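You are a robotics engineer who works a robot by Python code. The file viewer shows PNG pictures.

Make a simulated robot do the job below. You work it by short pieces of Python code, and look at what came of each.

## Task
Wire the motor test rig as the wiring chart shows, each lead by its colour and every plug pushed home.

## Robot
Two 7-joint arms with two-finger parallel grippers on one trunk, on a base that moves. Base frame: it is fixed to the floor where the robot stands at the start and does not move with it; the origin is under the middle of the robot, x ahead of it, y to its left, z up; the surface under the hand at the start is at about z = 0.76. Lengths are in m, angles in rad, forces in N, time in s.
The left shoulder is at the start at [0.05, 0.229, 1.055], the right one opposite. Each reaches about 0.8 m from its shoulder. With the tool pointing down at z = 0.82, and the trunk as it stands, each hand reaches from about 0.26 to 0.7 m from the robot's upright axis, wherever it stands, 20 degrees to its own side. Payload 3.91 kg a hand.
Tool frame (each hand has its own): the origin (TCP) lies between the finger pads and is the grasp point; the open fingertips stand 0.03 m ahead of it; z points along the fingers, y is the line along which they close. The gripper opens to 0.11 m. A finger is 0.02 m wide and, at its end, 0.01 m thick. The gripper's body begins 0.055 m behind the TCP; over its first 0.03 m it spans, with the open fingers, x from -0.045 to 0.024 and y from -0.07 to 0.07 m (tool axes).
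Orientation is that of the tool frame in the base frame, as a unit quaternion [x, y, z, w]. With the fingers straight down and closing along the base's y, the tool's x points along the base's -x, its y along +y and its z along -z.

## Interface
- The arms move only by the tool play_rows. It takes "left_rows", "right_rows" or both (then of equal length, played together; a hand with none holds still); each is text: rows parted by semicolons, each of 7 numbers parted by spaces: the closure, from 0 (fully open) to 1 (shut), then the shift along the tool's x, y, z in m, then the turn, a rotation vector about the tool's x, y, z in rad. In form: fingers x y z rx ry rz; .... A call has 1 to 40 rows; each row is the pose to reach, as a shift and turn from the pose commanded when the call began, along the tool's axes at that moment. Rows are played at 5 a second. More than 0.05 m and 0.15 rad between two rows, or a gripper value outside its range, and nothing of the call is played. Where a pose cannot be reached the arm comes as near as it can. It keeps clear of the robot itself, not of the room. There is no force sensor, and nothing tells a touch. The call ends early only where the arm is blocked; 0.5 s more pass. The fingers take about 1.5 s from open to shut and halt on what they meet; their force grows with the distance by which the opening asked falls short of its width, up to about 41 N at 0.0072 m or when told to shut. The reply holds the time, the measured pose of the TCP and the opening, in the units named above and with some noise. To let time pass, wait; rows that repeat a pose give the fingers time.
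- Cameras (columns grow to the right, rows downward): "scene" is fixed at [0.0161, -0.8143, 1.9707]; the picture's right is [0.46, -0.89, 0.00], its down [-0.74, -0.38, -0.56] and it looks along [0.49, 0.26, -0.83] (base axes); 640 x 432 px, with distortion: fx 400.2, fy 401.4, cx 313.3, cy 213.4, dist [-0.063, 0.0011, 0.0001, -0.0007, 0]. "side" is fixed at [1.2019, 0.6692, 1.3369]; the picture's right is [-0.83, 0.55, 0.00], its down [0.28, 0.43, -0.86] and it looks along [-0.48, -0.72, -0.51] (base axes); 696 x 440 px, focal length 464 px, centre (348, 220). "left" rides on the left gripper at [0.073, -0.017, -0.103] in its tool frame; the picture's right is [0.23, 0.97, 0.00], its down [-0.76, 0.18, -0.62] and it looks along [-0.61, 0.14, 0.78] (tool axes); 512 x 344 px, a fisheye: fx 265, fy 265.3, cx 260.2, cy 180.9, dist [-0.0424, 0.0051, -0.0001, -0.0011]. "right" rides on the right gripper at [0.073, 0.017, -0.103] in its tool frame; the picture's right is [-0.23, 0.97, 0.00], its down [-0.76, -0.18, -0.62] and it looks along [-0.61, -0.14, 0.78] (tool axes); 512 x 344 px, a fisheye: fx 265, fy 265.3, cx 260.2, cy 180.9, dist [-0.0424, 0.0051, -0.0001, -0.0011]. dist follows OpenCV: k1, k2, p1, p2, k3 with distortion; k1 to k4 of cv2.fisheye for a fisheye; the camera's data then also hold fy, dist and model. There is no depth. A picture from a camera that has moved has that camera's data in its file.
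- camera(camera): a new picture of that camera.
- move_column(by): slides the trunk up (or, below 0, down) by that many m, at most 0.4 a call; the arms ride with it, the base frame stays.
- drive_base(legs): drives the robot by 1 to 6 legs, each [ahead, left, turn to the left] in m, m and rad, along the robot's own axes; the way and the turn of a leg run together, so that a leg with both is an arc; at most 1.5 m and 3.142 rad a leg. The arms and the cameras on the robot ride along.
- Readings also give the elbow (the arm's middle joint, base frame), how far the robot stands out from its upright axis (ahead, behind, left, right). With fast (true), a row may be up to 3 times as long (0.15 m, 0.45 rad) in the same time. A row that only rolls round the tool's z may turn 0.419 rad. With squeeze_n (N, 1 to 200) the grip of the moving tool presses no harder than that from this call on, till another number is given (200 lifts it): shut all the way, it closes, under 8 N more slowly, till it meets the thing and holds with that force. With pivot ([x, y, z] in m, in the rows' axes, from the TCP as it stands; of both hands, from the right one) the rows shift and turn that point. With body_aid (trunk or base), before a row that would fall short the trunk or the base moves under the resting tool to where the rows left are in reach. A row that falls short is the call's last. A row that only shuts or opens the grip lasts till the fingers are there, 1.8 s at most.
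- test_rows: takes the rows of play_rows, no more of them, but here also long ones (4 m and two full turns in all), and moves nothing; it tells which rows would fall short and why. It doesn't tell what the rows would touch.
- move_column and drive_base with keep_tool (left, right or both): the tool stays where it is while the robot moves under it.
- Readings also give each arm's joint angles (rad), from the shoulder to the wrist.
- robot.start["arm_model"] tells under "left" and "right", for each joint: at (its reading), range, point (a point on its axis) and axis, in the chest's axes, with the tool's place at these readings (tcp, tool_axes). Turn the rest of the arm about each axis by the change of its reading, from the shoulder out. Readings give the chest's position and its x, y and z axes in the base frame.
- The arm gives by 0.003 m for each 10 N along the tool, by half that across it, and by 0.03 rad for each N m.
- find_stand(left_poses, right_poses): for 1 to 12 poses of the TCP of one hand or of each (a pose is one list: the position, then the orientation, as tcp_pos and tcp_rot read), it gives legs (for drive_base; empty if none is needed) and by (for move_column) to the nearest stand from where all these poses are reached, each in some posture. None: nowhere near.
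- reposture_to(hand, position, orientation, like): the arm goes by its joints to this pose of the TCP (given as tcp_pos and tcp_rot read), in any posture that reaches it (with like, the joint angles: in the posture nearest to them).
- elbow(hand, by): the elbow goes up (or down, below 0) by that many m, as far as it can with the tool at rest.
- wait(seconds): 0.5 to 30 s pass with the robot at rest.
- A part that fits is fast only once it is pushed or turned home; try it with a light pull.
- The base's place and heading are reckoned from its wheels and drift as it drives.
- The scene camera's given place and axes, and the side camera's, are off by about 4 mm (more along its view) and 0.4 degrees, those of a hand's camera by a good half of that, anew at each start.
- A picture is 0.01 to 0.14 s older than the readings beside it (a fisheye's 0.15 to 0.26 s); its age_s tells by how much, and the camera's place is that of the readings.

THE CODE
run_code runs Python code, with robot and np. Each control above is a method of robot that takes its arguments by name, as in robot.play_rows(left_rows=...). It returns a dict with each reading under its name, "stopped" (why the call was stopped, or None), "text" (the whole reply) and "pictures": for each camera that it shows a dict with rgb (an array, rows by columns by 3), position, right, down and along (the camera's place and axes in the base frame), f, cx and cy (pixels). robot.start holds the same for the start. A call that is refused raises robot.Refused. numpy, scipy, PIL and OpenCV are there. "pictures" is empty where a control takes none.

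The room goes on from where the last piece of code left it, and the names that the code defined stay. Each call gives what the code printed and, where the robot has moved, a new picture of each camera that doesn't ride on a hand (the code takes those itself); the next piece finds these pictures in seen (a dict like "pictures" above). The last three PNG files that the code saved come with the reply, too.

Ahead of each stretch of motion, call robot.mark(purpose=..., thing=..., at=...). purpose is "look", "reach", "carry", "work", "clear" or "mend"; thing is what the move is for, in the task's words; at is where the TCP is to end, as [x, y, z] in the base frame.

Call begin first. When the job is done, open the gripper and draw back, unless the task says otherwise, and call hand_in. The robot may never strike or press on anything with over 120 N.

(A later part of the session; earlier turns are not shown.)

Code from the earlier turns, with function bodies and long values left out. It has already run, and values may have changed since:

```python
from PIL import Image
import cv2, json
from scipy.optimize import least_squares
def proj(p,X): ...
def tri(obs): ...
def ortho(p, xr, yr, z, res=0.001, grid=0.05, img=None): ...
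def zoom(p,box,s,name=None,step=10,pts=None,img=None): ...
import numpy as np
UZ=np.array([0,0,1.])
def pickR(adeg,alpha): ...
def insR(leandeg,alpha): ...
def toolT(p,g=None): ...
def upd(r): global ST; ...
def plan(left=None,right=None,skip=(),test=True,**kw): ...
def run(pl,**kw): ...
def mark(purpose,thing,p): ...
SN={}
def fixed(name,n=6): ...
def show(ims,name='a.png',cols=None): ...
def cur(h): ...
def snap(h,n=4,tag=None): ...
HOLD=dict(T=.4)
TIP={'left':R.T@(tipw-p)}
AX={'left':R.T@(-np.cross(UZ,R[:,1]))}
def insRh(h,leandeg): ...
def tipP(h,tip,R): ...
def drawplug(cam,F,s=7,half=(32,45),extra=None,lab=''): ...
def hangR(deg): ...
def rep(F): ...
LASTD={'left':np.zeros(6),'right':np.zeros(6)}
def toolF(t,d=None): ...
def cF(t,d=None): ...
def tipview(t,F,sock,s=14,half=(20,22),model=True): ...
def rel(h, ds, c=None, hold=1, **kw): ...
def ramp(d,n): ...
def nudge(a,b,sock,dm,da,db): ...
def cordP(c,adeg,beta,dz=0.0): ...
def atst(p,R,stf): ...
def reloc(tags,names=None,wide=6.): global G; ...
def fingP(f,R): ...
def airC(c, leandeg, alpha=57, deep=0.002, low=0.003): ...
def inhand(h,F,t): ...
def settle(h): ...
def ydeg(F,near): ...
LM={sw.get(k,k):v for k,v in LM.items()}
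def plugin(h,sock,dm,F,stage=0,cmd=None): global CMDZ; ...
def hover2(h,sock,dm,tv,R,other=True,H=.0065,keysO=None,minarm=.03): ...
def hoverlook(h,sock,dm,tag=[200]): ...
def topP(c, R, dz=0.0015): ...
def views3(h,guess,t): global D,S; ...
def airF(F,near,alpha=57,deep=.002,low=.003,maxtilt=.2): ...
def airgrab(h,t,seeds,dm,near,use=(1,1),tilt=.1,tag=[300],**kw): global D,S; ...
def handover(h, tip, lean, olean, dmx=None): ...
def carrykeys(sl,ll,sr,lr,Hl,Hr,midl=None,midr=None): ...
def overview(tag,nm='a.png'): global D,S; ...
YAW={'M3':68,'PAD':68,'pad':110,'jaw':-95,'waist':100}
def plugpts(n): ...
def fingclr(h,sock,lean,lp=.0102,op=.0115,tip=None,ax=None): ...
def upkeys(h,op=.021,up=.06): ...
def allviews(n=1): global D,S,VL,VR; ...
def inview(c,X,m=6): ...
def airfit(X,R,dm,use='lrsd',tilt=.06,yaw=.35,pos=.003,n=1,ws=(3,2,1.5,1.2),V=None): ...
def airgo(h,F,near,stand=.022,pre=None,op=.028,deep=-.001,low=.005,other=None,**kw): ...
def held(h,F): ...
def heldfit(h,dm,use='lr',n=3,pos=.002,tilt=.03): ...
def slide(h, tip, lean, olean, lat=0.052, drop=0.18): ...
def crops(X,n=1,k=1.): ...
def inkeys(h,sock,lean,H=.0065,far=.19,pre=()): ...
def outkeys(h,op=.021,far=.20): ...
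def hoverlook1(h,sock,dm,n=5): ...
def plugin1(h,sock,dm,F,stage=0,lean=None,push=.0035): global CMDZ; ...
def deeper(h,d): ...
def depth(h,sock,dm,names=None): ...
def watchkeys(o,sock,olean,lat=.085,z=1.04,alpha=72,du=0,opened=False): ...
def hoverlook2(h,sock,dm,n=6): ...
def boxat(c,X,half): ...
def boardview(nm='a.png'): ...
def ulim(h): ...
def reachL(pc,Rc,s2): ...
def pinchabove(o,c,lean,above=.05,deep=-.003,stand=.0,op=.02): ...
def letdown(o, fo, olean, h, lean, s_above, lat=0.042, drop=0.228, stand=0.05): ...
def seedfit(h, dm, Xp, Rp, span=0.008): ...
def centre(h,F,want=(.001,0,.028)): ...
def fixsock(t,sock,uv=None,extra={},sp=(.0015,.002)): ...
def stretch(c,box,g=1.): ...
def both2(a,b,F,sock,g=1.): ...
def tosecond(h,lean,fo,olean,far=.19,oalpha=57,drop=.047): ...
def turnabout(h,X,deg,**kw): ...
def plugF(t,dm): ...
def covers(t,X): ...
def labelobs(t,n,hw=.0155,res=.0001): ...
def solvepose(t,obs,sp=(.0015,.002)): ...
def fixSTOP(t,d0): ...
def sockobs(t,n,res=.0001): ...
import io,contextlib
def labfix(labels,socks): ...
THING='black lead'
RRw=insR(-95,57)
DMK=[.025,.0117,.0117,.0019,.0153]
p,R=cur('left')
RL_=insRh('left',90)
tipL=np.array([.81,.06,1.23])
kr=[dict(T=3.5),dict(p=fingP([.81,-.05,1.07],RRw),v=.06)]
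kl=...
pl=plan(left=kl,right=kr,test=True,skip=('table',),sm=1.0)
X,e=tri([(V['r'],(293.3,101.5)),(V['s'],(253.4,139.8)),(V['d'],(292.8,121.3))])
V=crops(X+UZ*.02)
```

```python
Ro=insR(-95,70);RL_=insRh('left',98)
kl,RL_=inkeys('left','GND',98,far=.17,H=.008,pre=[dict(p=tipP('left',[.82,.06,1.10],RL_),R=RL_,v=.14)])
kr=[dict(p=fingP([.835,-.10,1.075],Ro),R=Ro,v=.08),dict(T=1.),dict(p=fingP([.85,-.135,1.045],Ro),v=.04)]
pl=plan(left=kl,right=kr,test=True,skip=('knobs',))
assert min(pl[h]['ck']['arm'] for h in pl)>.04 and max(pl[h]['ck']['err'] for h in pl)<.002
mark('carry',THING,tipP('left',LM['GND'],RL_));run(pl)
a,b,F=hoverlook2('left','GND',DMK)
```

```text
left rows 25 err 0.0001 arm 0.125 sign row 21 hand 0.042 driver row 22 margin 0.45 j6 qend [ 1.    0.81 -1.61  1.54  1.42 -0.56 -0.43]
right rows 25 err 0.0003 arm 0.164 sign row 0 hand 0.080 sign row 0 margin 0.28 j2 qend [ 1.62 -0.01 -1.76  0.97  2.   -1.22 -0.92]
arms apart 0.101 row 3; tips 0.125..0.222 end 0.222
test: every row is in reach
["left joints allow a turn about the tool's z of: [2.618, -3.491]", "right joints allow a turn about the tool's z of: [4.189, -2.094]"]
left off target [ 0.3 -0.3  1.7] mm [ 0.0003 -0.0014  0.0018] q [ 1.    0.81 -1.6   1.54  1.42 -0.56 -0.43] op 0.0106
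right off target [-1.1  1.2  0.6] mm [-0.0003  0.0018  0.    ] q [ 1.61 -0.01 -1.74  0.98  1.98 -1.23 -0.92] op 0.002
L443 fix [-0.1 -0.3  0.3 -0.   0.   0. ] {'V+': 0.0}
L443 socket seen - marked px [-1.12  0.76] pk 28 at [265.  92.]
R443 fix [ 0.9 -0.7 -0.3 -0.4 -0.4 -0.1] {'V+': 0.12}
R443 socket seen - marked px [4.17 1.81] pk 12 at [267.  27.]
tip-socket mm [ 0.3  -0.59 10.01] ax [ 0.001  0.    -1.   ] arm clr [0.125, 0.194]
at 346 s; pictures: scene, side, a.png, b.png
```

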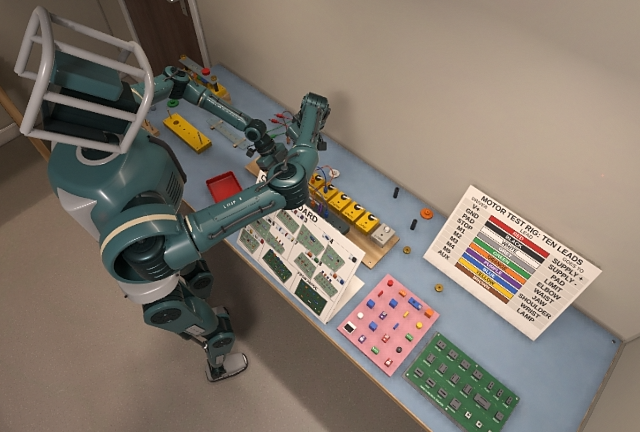

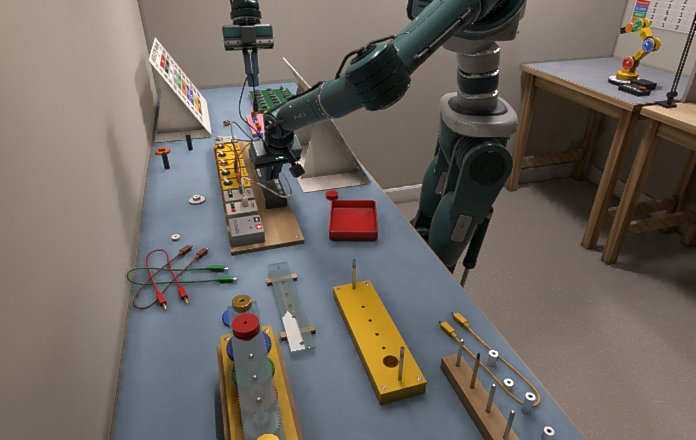

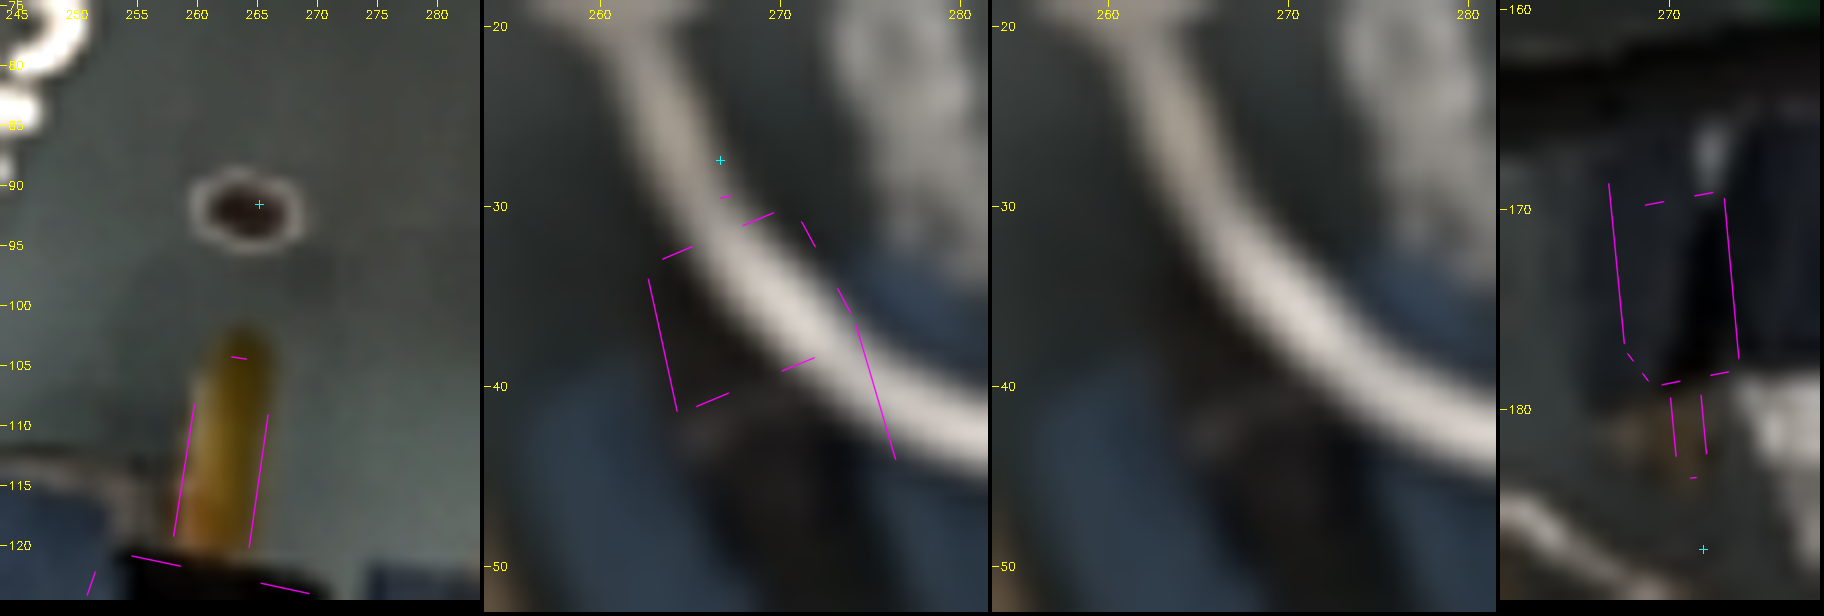

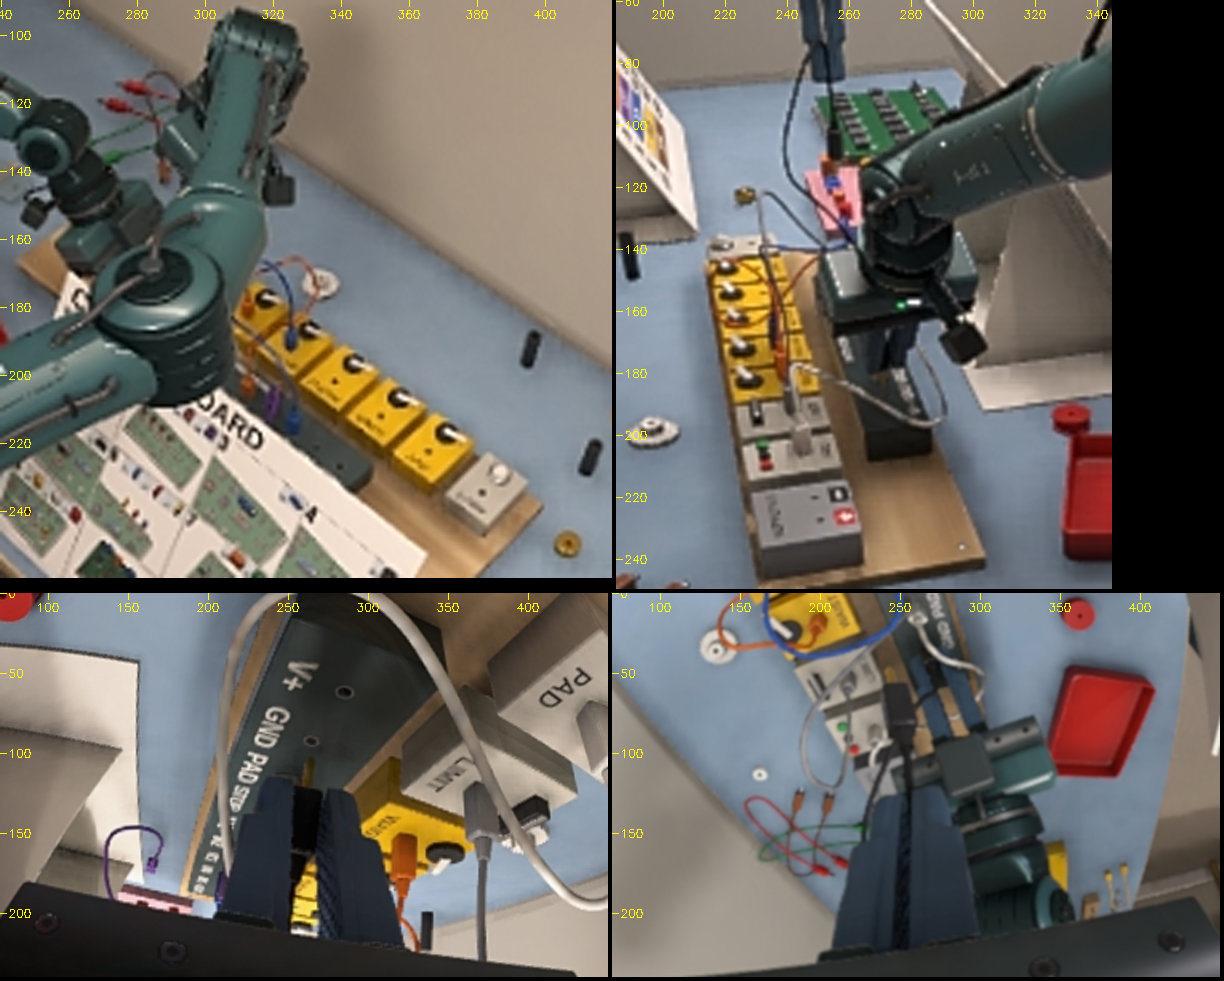

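```python
DMK=[.025,.0117,.0117,.0019,.0169]
SN[a]['dp']=np.zeros(6)
for it in range(2): solvepose(a,[sockobs(a,'GND'),sockobs(a,'V+'),(*labelobs(a,'PAD'),.25)])
SN[b]['dp']=np.zeros(6)
for it in range(2): solvepose(b,[(*labelobs(b,'PAD'),.2),(*labelobs(b,'GND',hw=.0165),.2)])
TIP['left']=np.array([.0098,0,.0495])+AX['left']*.0009
F=plugF(a,DMK);F=nudge(a,b,'GND',DMK,(0.1,-1.1),(0,0));both2(a,b,F,'GND',g=.5)
show([ortho(cF(b),(.80,.87),(-.16,-.03),.802,.0002,0),ortho(cF(a),(.80,.87),(-.16,-.03),.802,.0002,0),drawplug(cF(a),F,8,(25,45))],'b.png',2)
```

```text
L443 GND socket off mm [-0.31 -0.44]
L443 V+ socket off mm [-0.01  0.65]
L443 PAD label off mm [-0.5 -0.9] size 9.2 26.4
L443 [ 0.9 -2.8 -2.4  0.4 -0.   1.8] [[0.34, -0.09], [-0.24, 0.07], [-0.17, 0.02]]
L443 GND socket off mm [-0.15 -0.19]
L443 V+ socket off mm [0.07 0.1 ]
L443 PAD label off mm [0.1 0.1] size 9.0 25.8
L443 [ 0.9 -2.8 -2.3  0.4 -0.   1.7] [[0.32, -0.09], [-0.23, 0.07], [-0.15, 0.02]]
R443 PAD label off mm [0.15 3.15] size 9.7 24.7
R443 GND label off mm [ 0.1  -2.65] size 9.4 27.5
R443 [ 0.  -2.4  4.5  0.6  0.2  0.3] [[-0.52, -1.61], [0.52, 1.64]]
R443 PAD label off mm [0.05 2.8 ] size 9.9 25.4
R443 GND label off mm [-0.05 -2.65] size 9.5 27.5
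R443 [ 0.  -2.5  4.5  0.6  0.2  0.3] [[-0.5, -1.62], [0.5, 1.64]]
shift [-0.04  0.27 -0.61] [array([0.11, 0.03]), array([ 0.05, -0.02])] tip-socket [ 1.32 -2.73  5.87]
tip-socket [ 1.32 -2.73  5.87]
at 346 s; pictures: a.png, b.png
```

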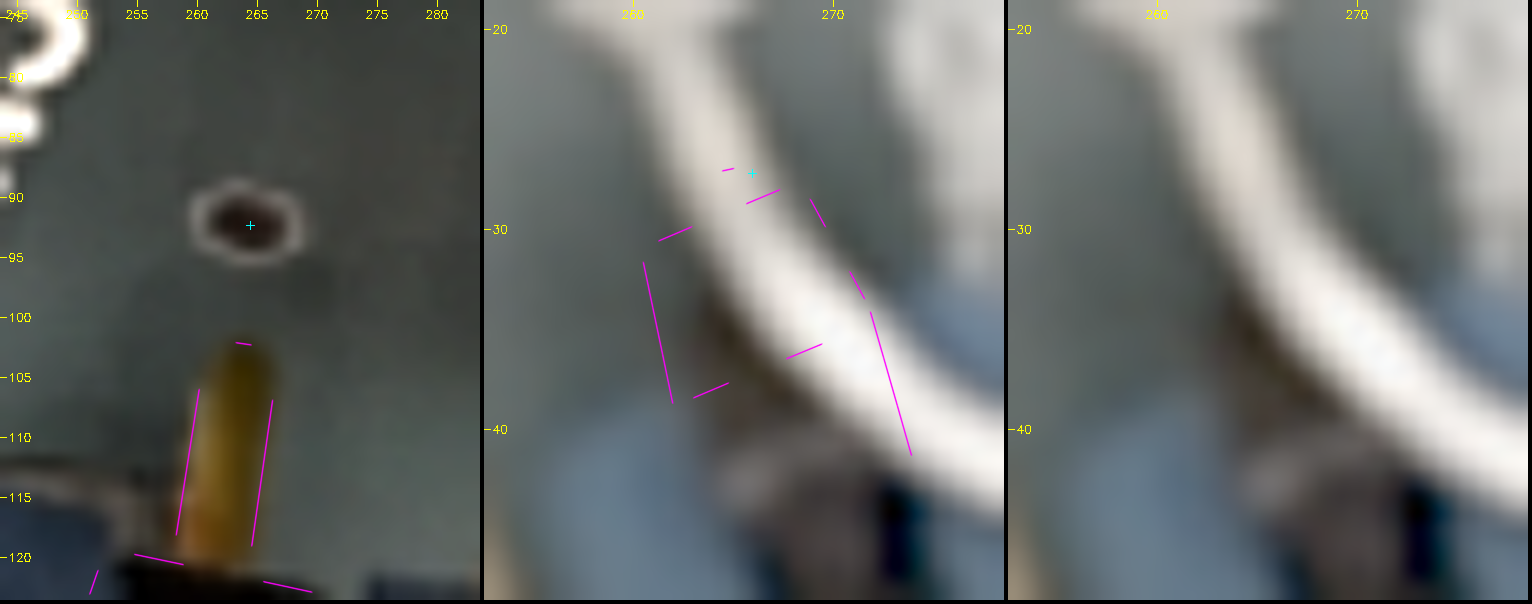

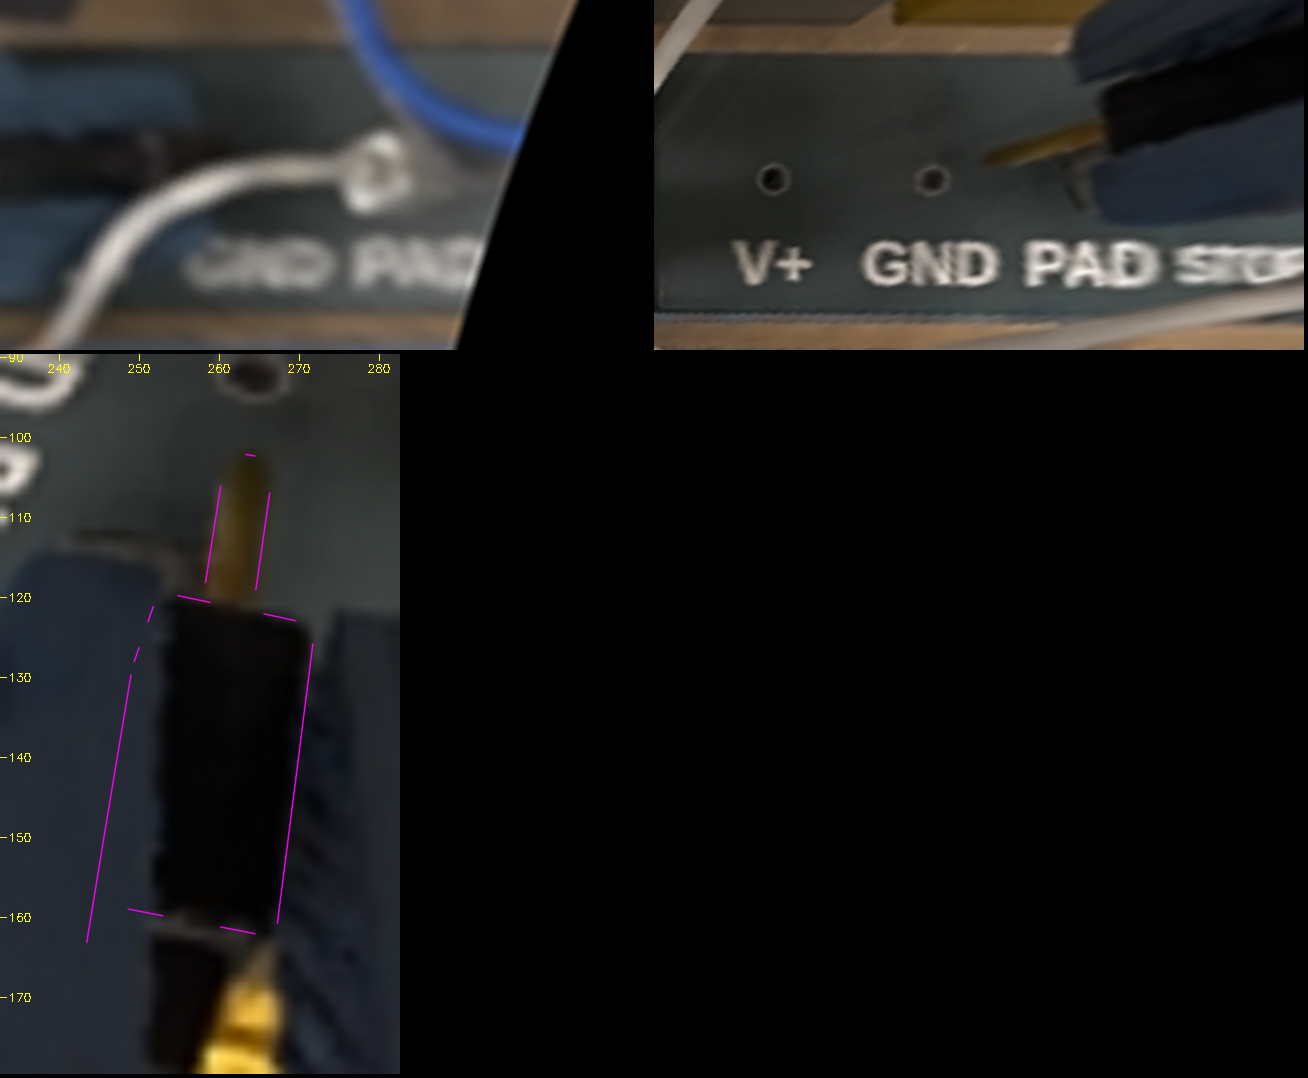

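```python
def stripfix(t,ref,ur,vr,z=.802,search=.006,blur=.0009):
    res=.0002
    for it in range(2):
        A=ortho(cF(ref),ur,vr,z,res,0).astype(np.float32).mean(2);B=ortho(cF(t),(ur[0]-search,ur[1]+search),(vr[0]-search,vr[1]+search),z,res,0).astype(np.float32).mean(2)
        A=cv2.GaussianBlur(A,(0,0),blur/res);m=cv2.matchTemplate(B,A,cv2.TM_CCOEFF_NORMED);i,j=np.unravel_index(m.argmax(),m.shape)
        d=np.array([search-i*res,search-j*res,0]);X=np.array([np.mean(ur),np.mean(vr),z]);print('strip off',(d*1e3).round(1),'score %.2f'%m.max())
        solvepose(t,[(X,proj(cF(t),X+d),.05)])
SN[b]['dp']=np.zeros(6);stripfix(b,a,(.810,.8235),(-.120,-.078))
F=plugF(a,DMK);both2(a,b,F,'GND',g=.5)
```

```text
strip off [0.2 3.6 0. ] score 0.94
R443 [-0.2 -2.7 -1.2 -1.4  0.   0.2] [[-0.0, -0.0]]
strip off [0. 0. 0.] score 0.94
R443 [-0.2 -2.7 -1.2 -1.4  0.   0.2] [[-0.0, -0.0]]
tip-socket [ 1.32 -2.73  5.87]
at 346 s; pictures: a.png
```

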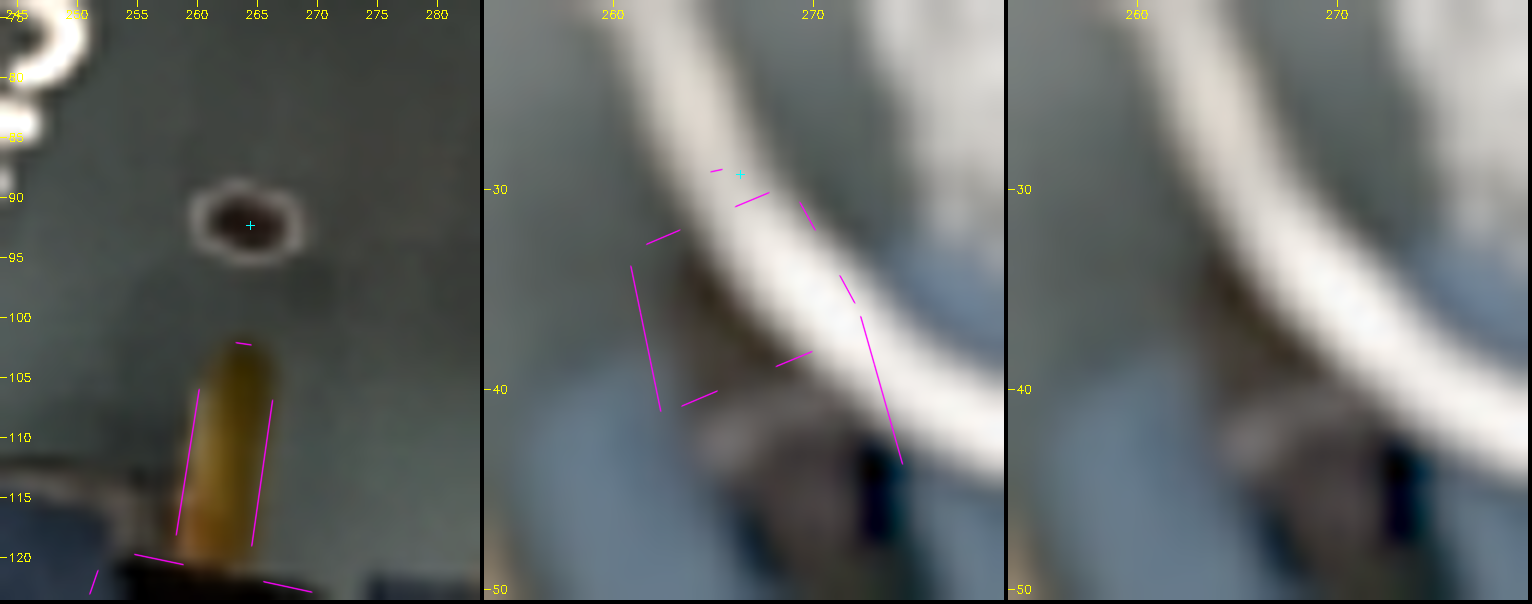

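```python
deeper('left',-.0005);F=plugF(a,DMK);F['tip']=F['tip']+[.0002,0,0]
a,F,ok=plugin1('left','GND',DMK,F,fix=labfix(['GND'],['V+']))
```

```text
left moved [ -0.7   1.9 -12.2] asked [ -1.4   2.3 -11.6] op 0.0106 t 347.3
L444 GND label off mm [-0.05 -0.05] size 8.7 26.7 | L444 V+ socket off mm [0.01 0.03] | L444 [-0.2 -1.8 -0.2  0.  -0.1  0.3] [[0.08, -0.02], [-0.04, 0.01]]
entered tip-socket mm [-0.45  0.27 -3.83] ax [ 0.005 -0.004 -1.   ]
left moved [ -0.2   0.8 -13.2] asked [  0.2  -0.1 -16.6] op 0.0106 t 348.6
L445 GND label off mm [-0.6   0.65] size 5.2 25.3 | L445 V+ socket off mm [ 0.25 -0.19] | L445 [ 2.2 -7.2 -3.1 -3.6  1.5  5.7] [[0.75, 0.8], [-0.34, -0.38]]
home tip-socket mm [  1.77  -4.85 -19.75] ax [ 0.004 -0.014 -1.   ]
left moved [ 0.1 -0.3  0.2] asked [0. 0. 4.] op 0.0106 t 349.7
L446 GND label off mm [-0.6  0.7] size 5.0 25.4 | L446 V+ socket off mm [ 0.27 -0.21] | L446 [ 2.2 -7.1 -3.2 -3.7  1.6  6. ] [[0.77, 0.84], [-0.35, -0.4]]
pulled tip-socket mm [  1.72  -4.66 -19.74] ax [ 0.001 -0.006 -1.   ]
HOLDS
at 350 s; pictures: scene, side, a.png
```

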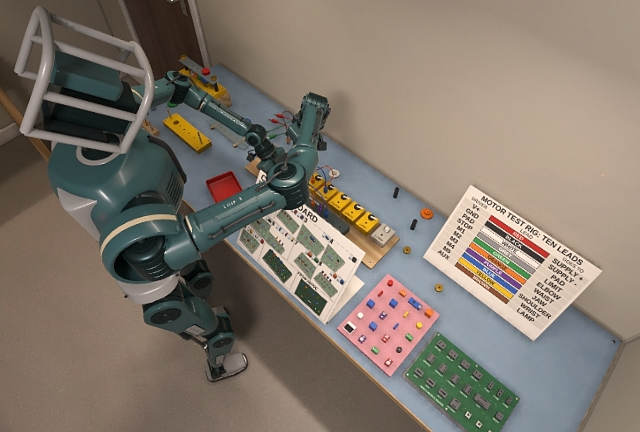

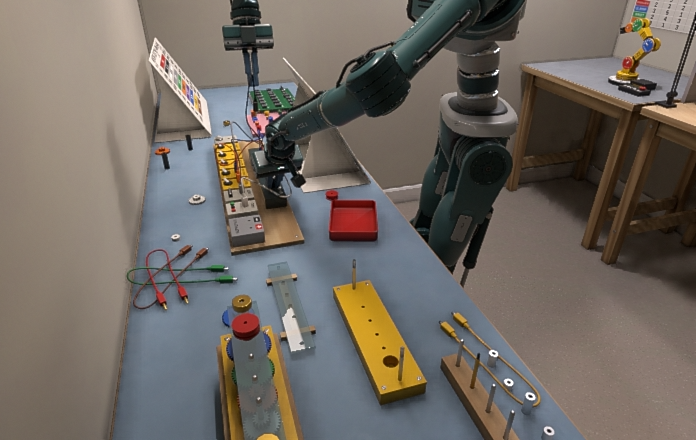

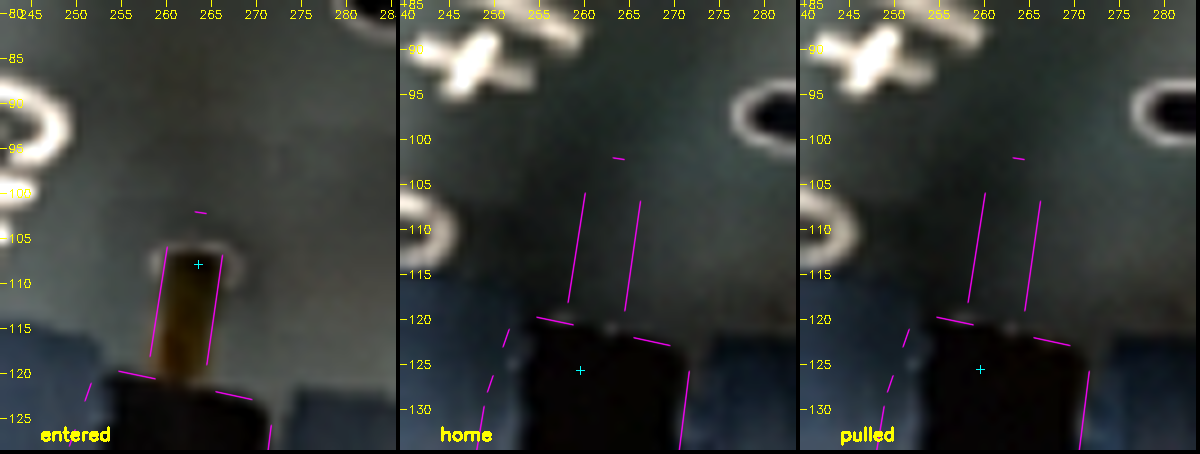

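```python
print(labelobs('L443','V+',hw=.012)[0],labelobs('L444','V+',hw=.012)[0])
def fixV(t):
    SN[t]['dp']=np.array([-.0002,-.0018,-.0002,0,0,0])
    for it in range(2):
        with contextlib.redirect_stdout(io.StringIO()) as o: solvepose(t,[sockobs(t,'V+'),(*labelobs(t,'V+',hw=.012),.3)],sp=(.001,.002))
    print(o.getvalue().strip().replace('\n',' | '))
for t in('L444','L445','L446'):
    fixV(t);F=plugF(t,DMK);p,R=toolF(t);print(((F['tip']-LM['GND'])*1e3).round(2),'corner above top mm',((p+R@[.01,0,.03])[2]-LM['GND'][2])*1e3)
D=fixed('side',16);ring=LM['GND']+.0033*np.array([[np.cos(t),np.sin(t),0] for t in np.linspace(0,6.28,12)])
c=stretch(cF('L446'),(240,100,290,140),.6)
show([zoom(c,(235,95,295,140),12,None,10,proj(c,ring)),drawplug(stretch(D,(262,172,282,195),.6),F,22,(12,14),extra=LM['GND'])])
```

```text
L443 V+ label off mm [ 0.5 -0.2] size 7.8 14.4
L444 V+ label off mm [0.15 0.2 ] size 8.1 14.2
[ 0.8171 -0.0533  0.8023] [ 0.8171 -0.0533  0.8023]
L444 V+ socket off mm [ 0.01 -0.03] | L444 V+ label off mm [-0.05  0.15] size 8.1 14.3 | L444 [-0.5 -0.9  0.7 -0.1  0.3  0.2] [[-0.0, -0.04], [-0.03, 0.19]]
[-0.81  1.18 -2.95] corner above top mm 14.322146149086556
L445 V+ socket off mm [ 0.16 -0.04] | L445 V+ label off mm [-1.05  0.25] size 11.5 13.9 | L445 [ 1.3 -5.  -1.5 -0.7  0.5 -0.2] [[-0.38, -0.18], [1.46, 0.76]]
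[  0.75  -2.51 -18.21] corner above top mm -1.0116050058212034
L446 V+ socket off mm [ 0.15 -0.02] | L446 V+ label off mm [-1.    0.15] size 11.6 14.1 | L446 [ 1.2 -4.9 -1.5 -0.7  0.3 -0.2] [[-0.37, -0.15], [1.45, 0.64]]
[  0.66  -2.25 -18.14] corner above top mm -0.8516637059730048
at 350 s; pictures: a.png
```

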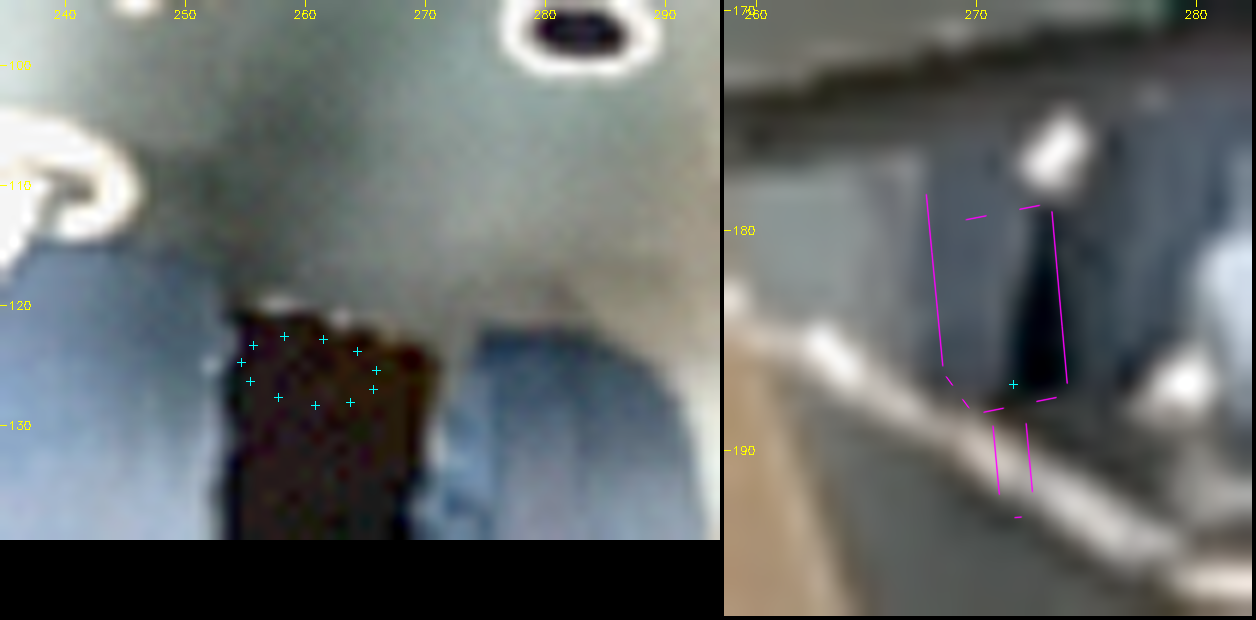

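```python
def fixin(t,sock,socks,labels=(),lat=(0,0),d0=None):
    h=SN[t]['h'];SN[t]['dp']=LASTD[h].copy() if d0 is None else np.array(d0,float)
    for it in range(2):
        with contextlib.redirect_stdout(io.StringIO()) as o: obs=[sockobs(t,n) for n in socks]+[(*labelobs(t,n),.25) for n in labels]
        X=np.array([o[0] for o in obs]);U=np.array([o[1] for o in obs]);sg=np.array([o[2] for o in obs])[:,None]
        def f(x):
            p,R=toolF(t,x);e=p+R@TIP[h]-LM[sock];return np.r_[((proj(cF(t,x),X)-U)/sg).ravel(),(e[:2]-lat)/.0003,x[:3]/.003,x[3:]/.002]
        SN[t]['dp']=least_squares(f,SN[t]['dp'],x_scale=.001).x
    print(t,(SN[t]['dp']*1e3).round(1),(proj(cF(t),X)-U).round(2).tolist())
for t in('L444','L445','L446'):
    fixin(t,'GND',['V+'],d0=[-.0002,-.0018,-.0002,0,0,0]);F=plugF(t,DMK);p,R=toolF(t);print(((F['tip']-LM['GND'])*1e3).round(2),'corner above top mm',((p+R@[.01,0,.03])[2]-LM['GND'][2])*1e3,'raw',((toolT(SN[t])[0]+toolT(SN[t])[1]@TIP['left']-LM['GND'])*1e3).round(1))
snap('left',16,'L59');fixin('L59','GND',['V+'],d0=SN['L446']['dp']);c=stretch(cF('L59'),(240,100,290,140),.6)
show([zoom(c,(235,95,295,140),12,None,10,proj(c,ring)),zoom(c,(235,95,295,140),12,None,10),zoom(stretch(cF('L444'),(240,100,290,140),.6),(235,95,295,140),12,None,10,proj(cF('L444'),ring))],cols=2)
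```

```text
L444 [-0.  -2.2 -0.5 -0.  -0.1  0.4] [[-0.04, -0.01]]
[-0.31 -0.09 -4.14] corner above top mm 13.131336113511471 raw [-0.3  2.1 -3.6]
L445 [ 0.2 -2.6  0.3  0.  -0.2  0.4] [[-0.04, -0.0]]
[ -0.29  -0.08 -16.41] corner above top mm 0.7965328580989972 raw [ -0.5   2.6 -16.7]
L446 [ 0.3 -2.7  0.2  0.  -0.2  0.4] [[-0.04, -0.0]]
[ -0.29  -0.08 -16.49] corner above top mm 0.8114819632644155 raw [ -0.6   2.6 -16.7]
L59 [ 0.2 -2.7  0.2  0.  -0.2  0.4] [[-0.04, -0.0]]
at 350 s; pictures: a.png
```

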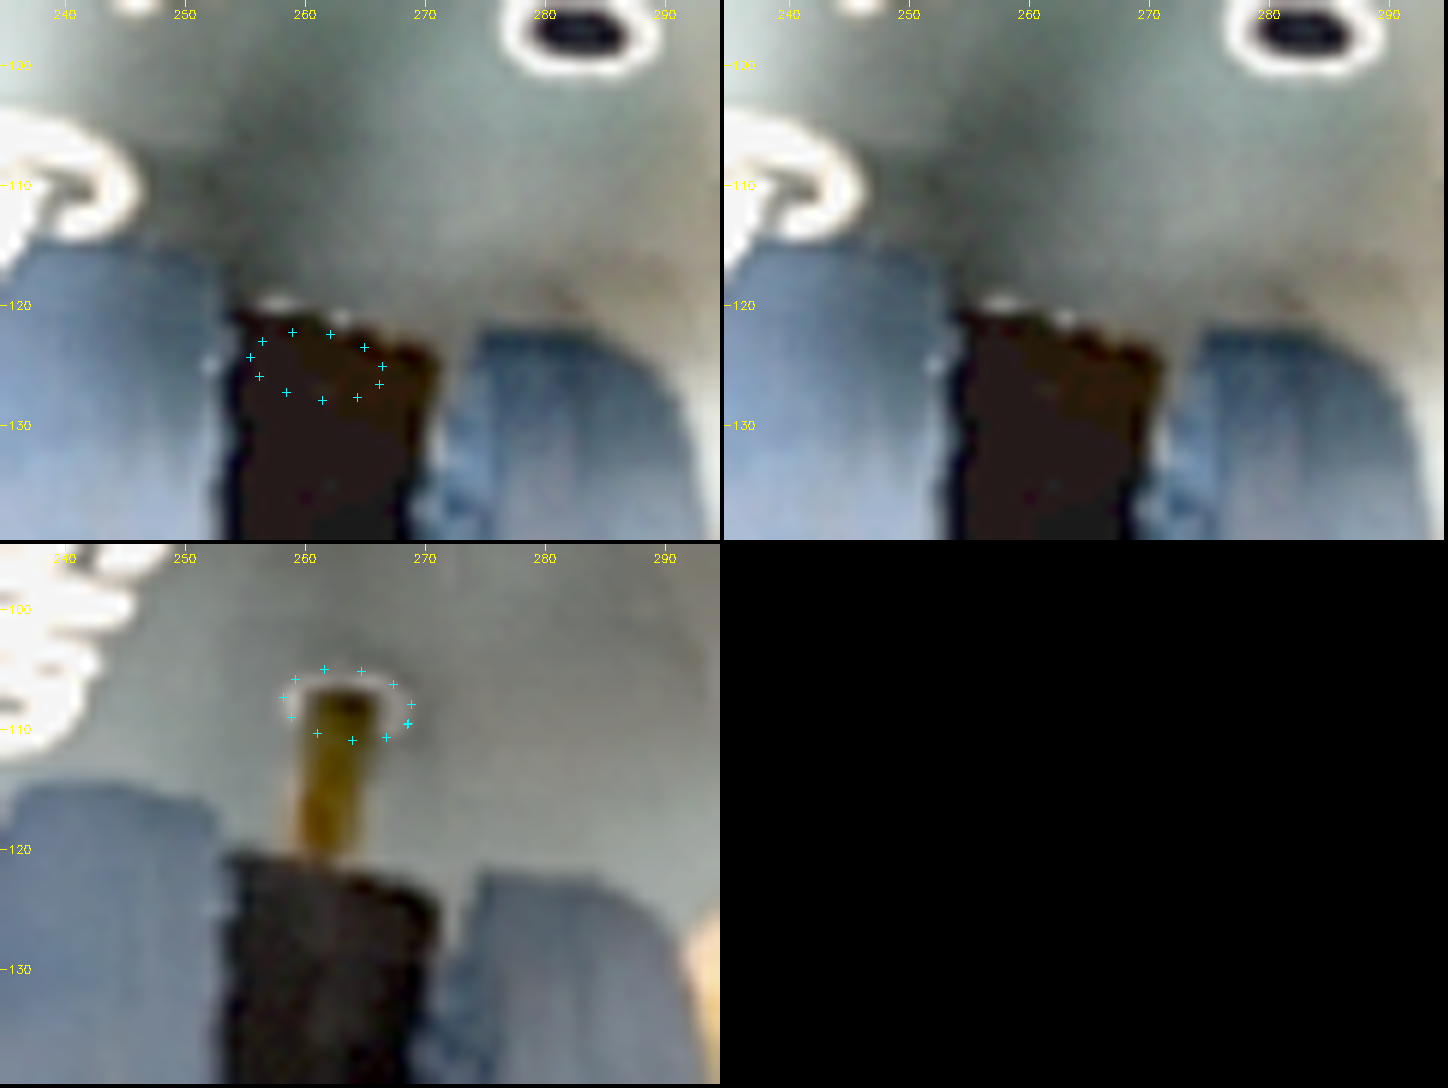

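```python
rel('left',ramp([0,0,.0036],2),hold=2)
snap('left',5,'L60');fixin('L60','GND',['V+']);F=plugF('L60',DMK);print(((F['tip']-LM['GND'])*1e3).round(2));show([tipview('L60',F,'GND',9,(22,25))])
```

```text
left moved [-0.1 -0.1  0. ] asked [0.  0.  3.6] op 0.0106 t 350.6
L60 [ 0.3 -2.8  0.2  0.  -0.2  0.4] [[-0.04, -0.0]]
[ -0.28  -0.08 -16.52]
at 351 s; pictures: scene, side, a.png
```

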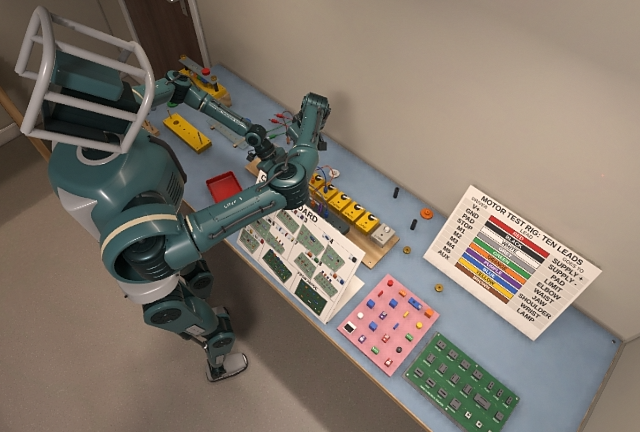

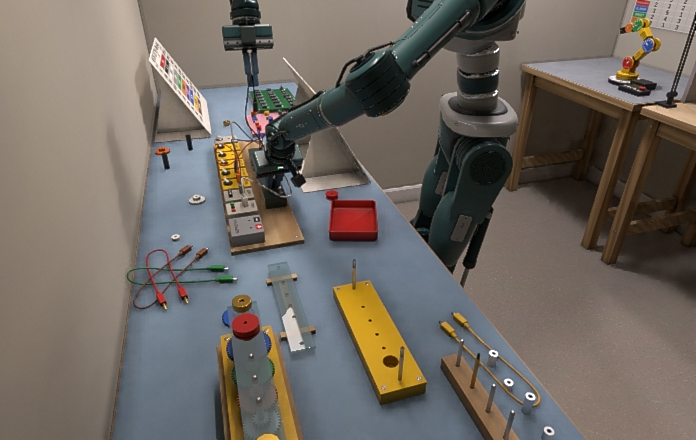

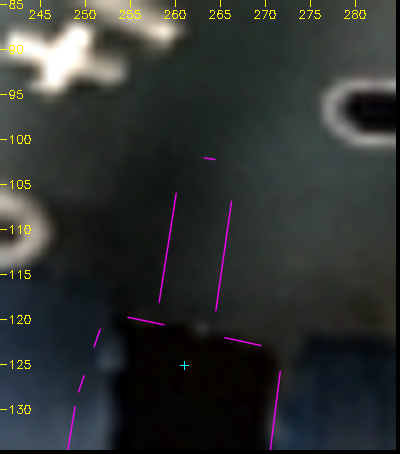

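```python
YAW['GND']=98
V,X=tosecond('left',90,[.85,-.05,1.052],-95,drop=.05)
```

```text
left rows 20 err 0.0003 arm 0.124 sign row 2 hand 0.018 driver row 3 margin 0.57 j4 qend [ 1.23  1.17 -1.44  1.78  1.79 -0.97 -0.76]
right rows 20 err 0.0001 arm 0.173 sign row 18 hand 0.104 sign row 18 margin 0.30 j2 qend [ 1.53 -0.1  -1.65  0.94  2.03 -1.1  -0.92]
arms apart 0.078 row 18; tips 0.083..0.246 end 0.083
["left joints allow a turn about the tool's z of: [2.269, -3.84]", "right joints allow a turn about the tool's z of: [4.189, -2.094]"]
left off target [ 0.7 -0.   3.8] mm [ 0.0004  0.0013 -0.0009] q [ 1.22  1.17 -1.41  1.78  1.79 -0.99 -0.75] op 0.0341
right off target [-1.4 -0.2 -0.8] mm [-0.0047 -0.0034  0.0005] q [ 1.53 -0.09 -1.66  0.95  2.03 -1.1  -0.92] op 0.002
at 355 s; pictures: scene, side, a.png, b.png
```

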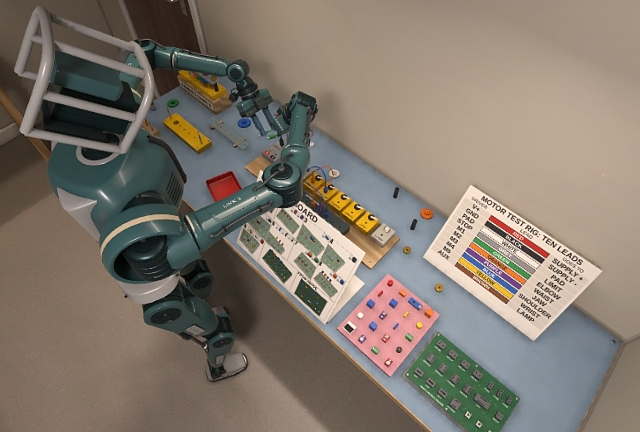

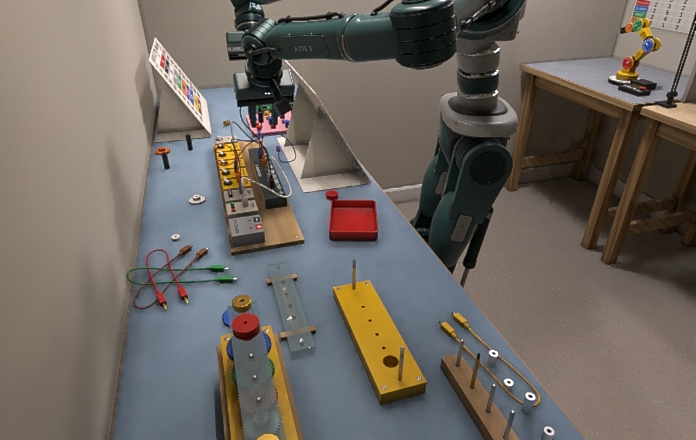

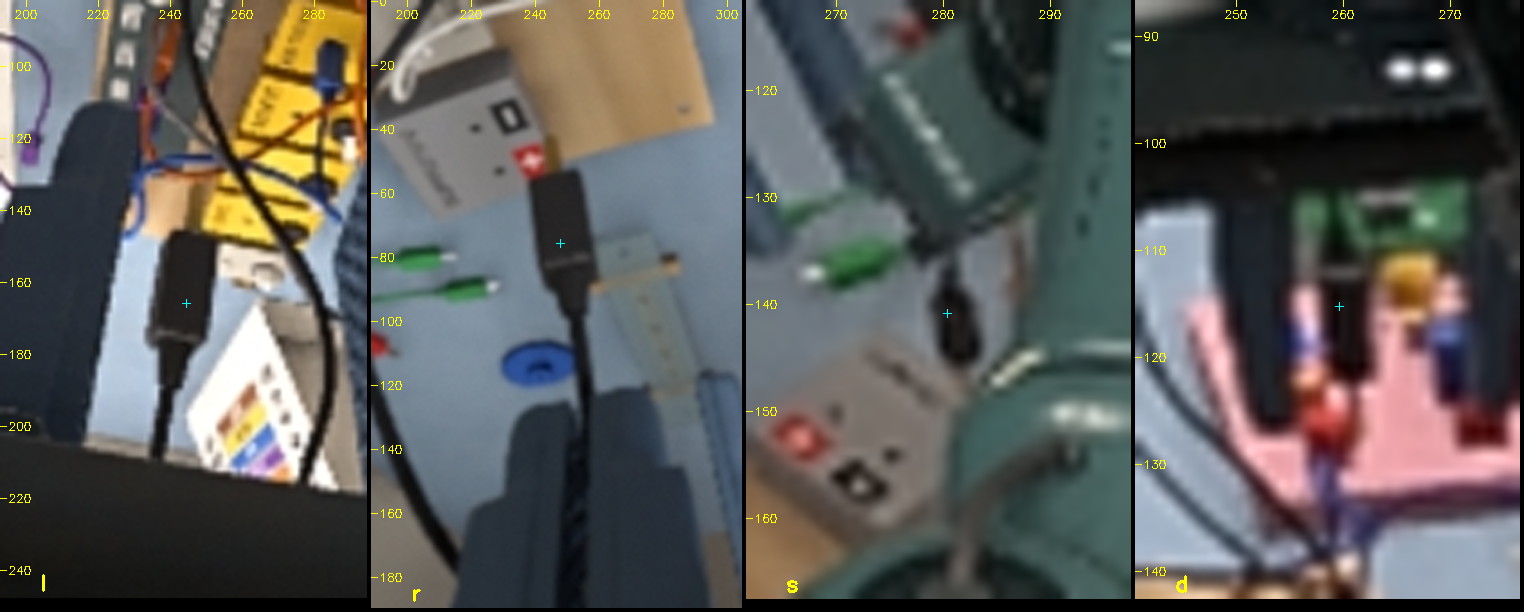

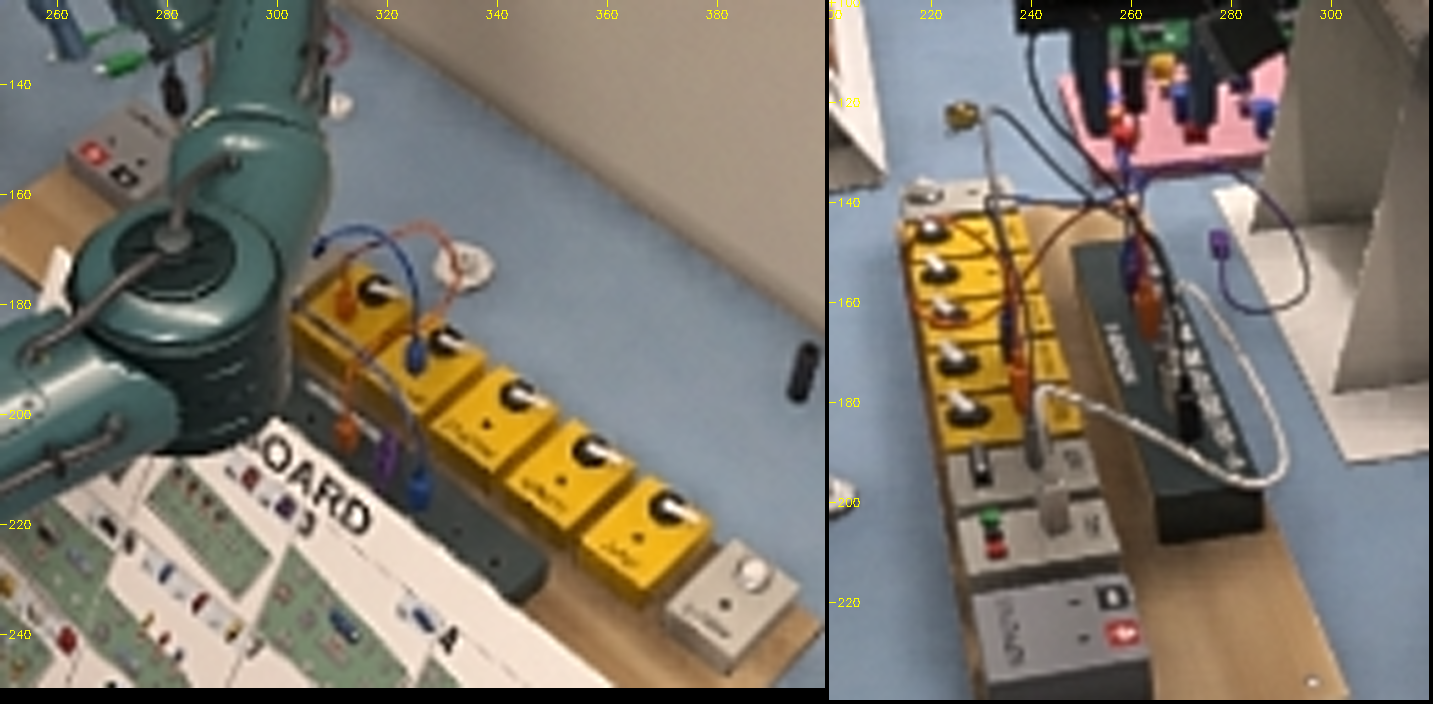

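```python
X,e=tri([(V['l'],(243.5,162)),(V['r'],(248,69.5))]);print(X,e)
F=airfit(X,hangR(88),DMK,'lr',V=V,yaw=.2);im=np.array(Image.open('a.png'))
airgo('left',F,90,deep=-.001,low=.006)
V=allviews(2);F=airfit(seedfit('left',DMK,F['c'],F['R'],.002),F['R'],DMK,'lr',tilt=.03,yaw=.15,pos=.002,V=V);held('left',F);print(ydeg(F,90))
show([zoom(SN[VL],(120,40,400,230),2.5,None,20),zoom(SN[VR],(120,0,400,230),2.5,None,20)],'b.png')
```

```text
[ 0.8489 -0.0518  0.9983] [array([-0.09, -0.04]), array([-0.1 ,  0.04])]
c [ 0.849  -0.0505  0.9987] tip [ 0.849  -0.0516  0.9693] ax [ 0.    -0.037 -0.999] y [ 0.165  0.986 -0.037] sd [0.06 0.15 0.12] [0.011 0.006 0.014] dm [25.  11.7 11.7  1.9 16.9] rms 0.29 n 29
{'l': 14, 'r': 15}
lean 80.5
left rows 10 err 0.0001 arm 0.224 sign row 6 hand 0.127 sign row 7 margin 0.73 j4 qend [ 1.24  0.97 -1.42  1.67  1.79 -1.04 -0.83]
arms apart 0.021 row 7; tips 0.054..0.079 end 0.054
["left joints allow a turn about the tool's z of: [2.094, -3.84]"]
left off target [ 0.9 -0.   0.8] mm [-0.0038 -0.0007 -0.001 ] q [ 1.27  0.97 -1.45  1.67  1.81 -1.03 -0.84] op 0.0276
want centre [ 0.0003 -0.      0.0286]
c [ 0.85  -0.051  1.   ] tip [ 0.8502 -0.0535  0.9707] ax [ 0.007 -0.084 -0.996] y [ 0.103  0.991 -0.083] sd [0.07 0.14 0.1 ] [0.009 0.005 0.016] dm [25.  11.7 11.7  1.9 16.9] rms 0.22 n 21
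{'l': 15, 'r': 6}
left TIP [0.0138 0.0007 0.0542] AX [0.478 0.02  0.878] centre [-0.0002  0.0002  0.0284]
84.06905850385014
at 357 s; pictures: scene, side, a.png, b.png
```

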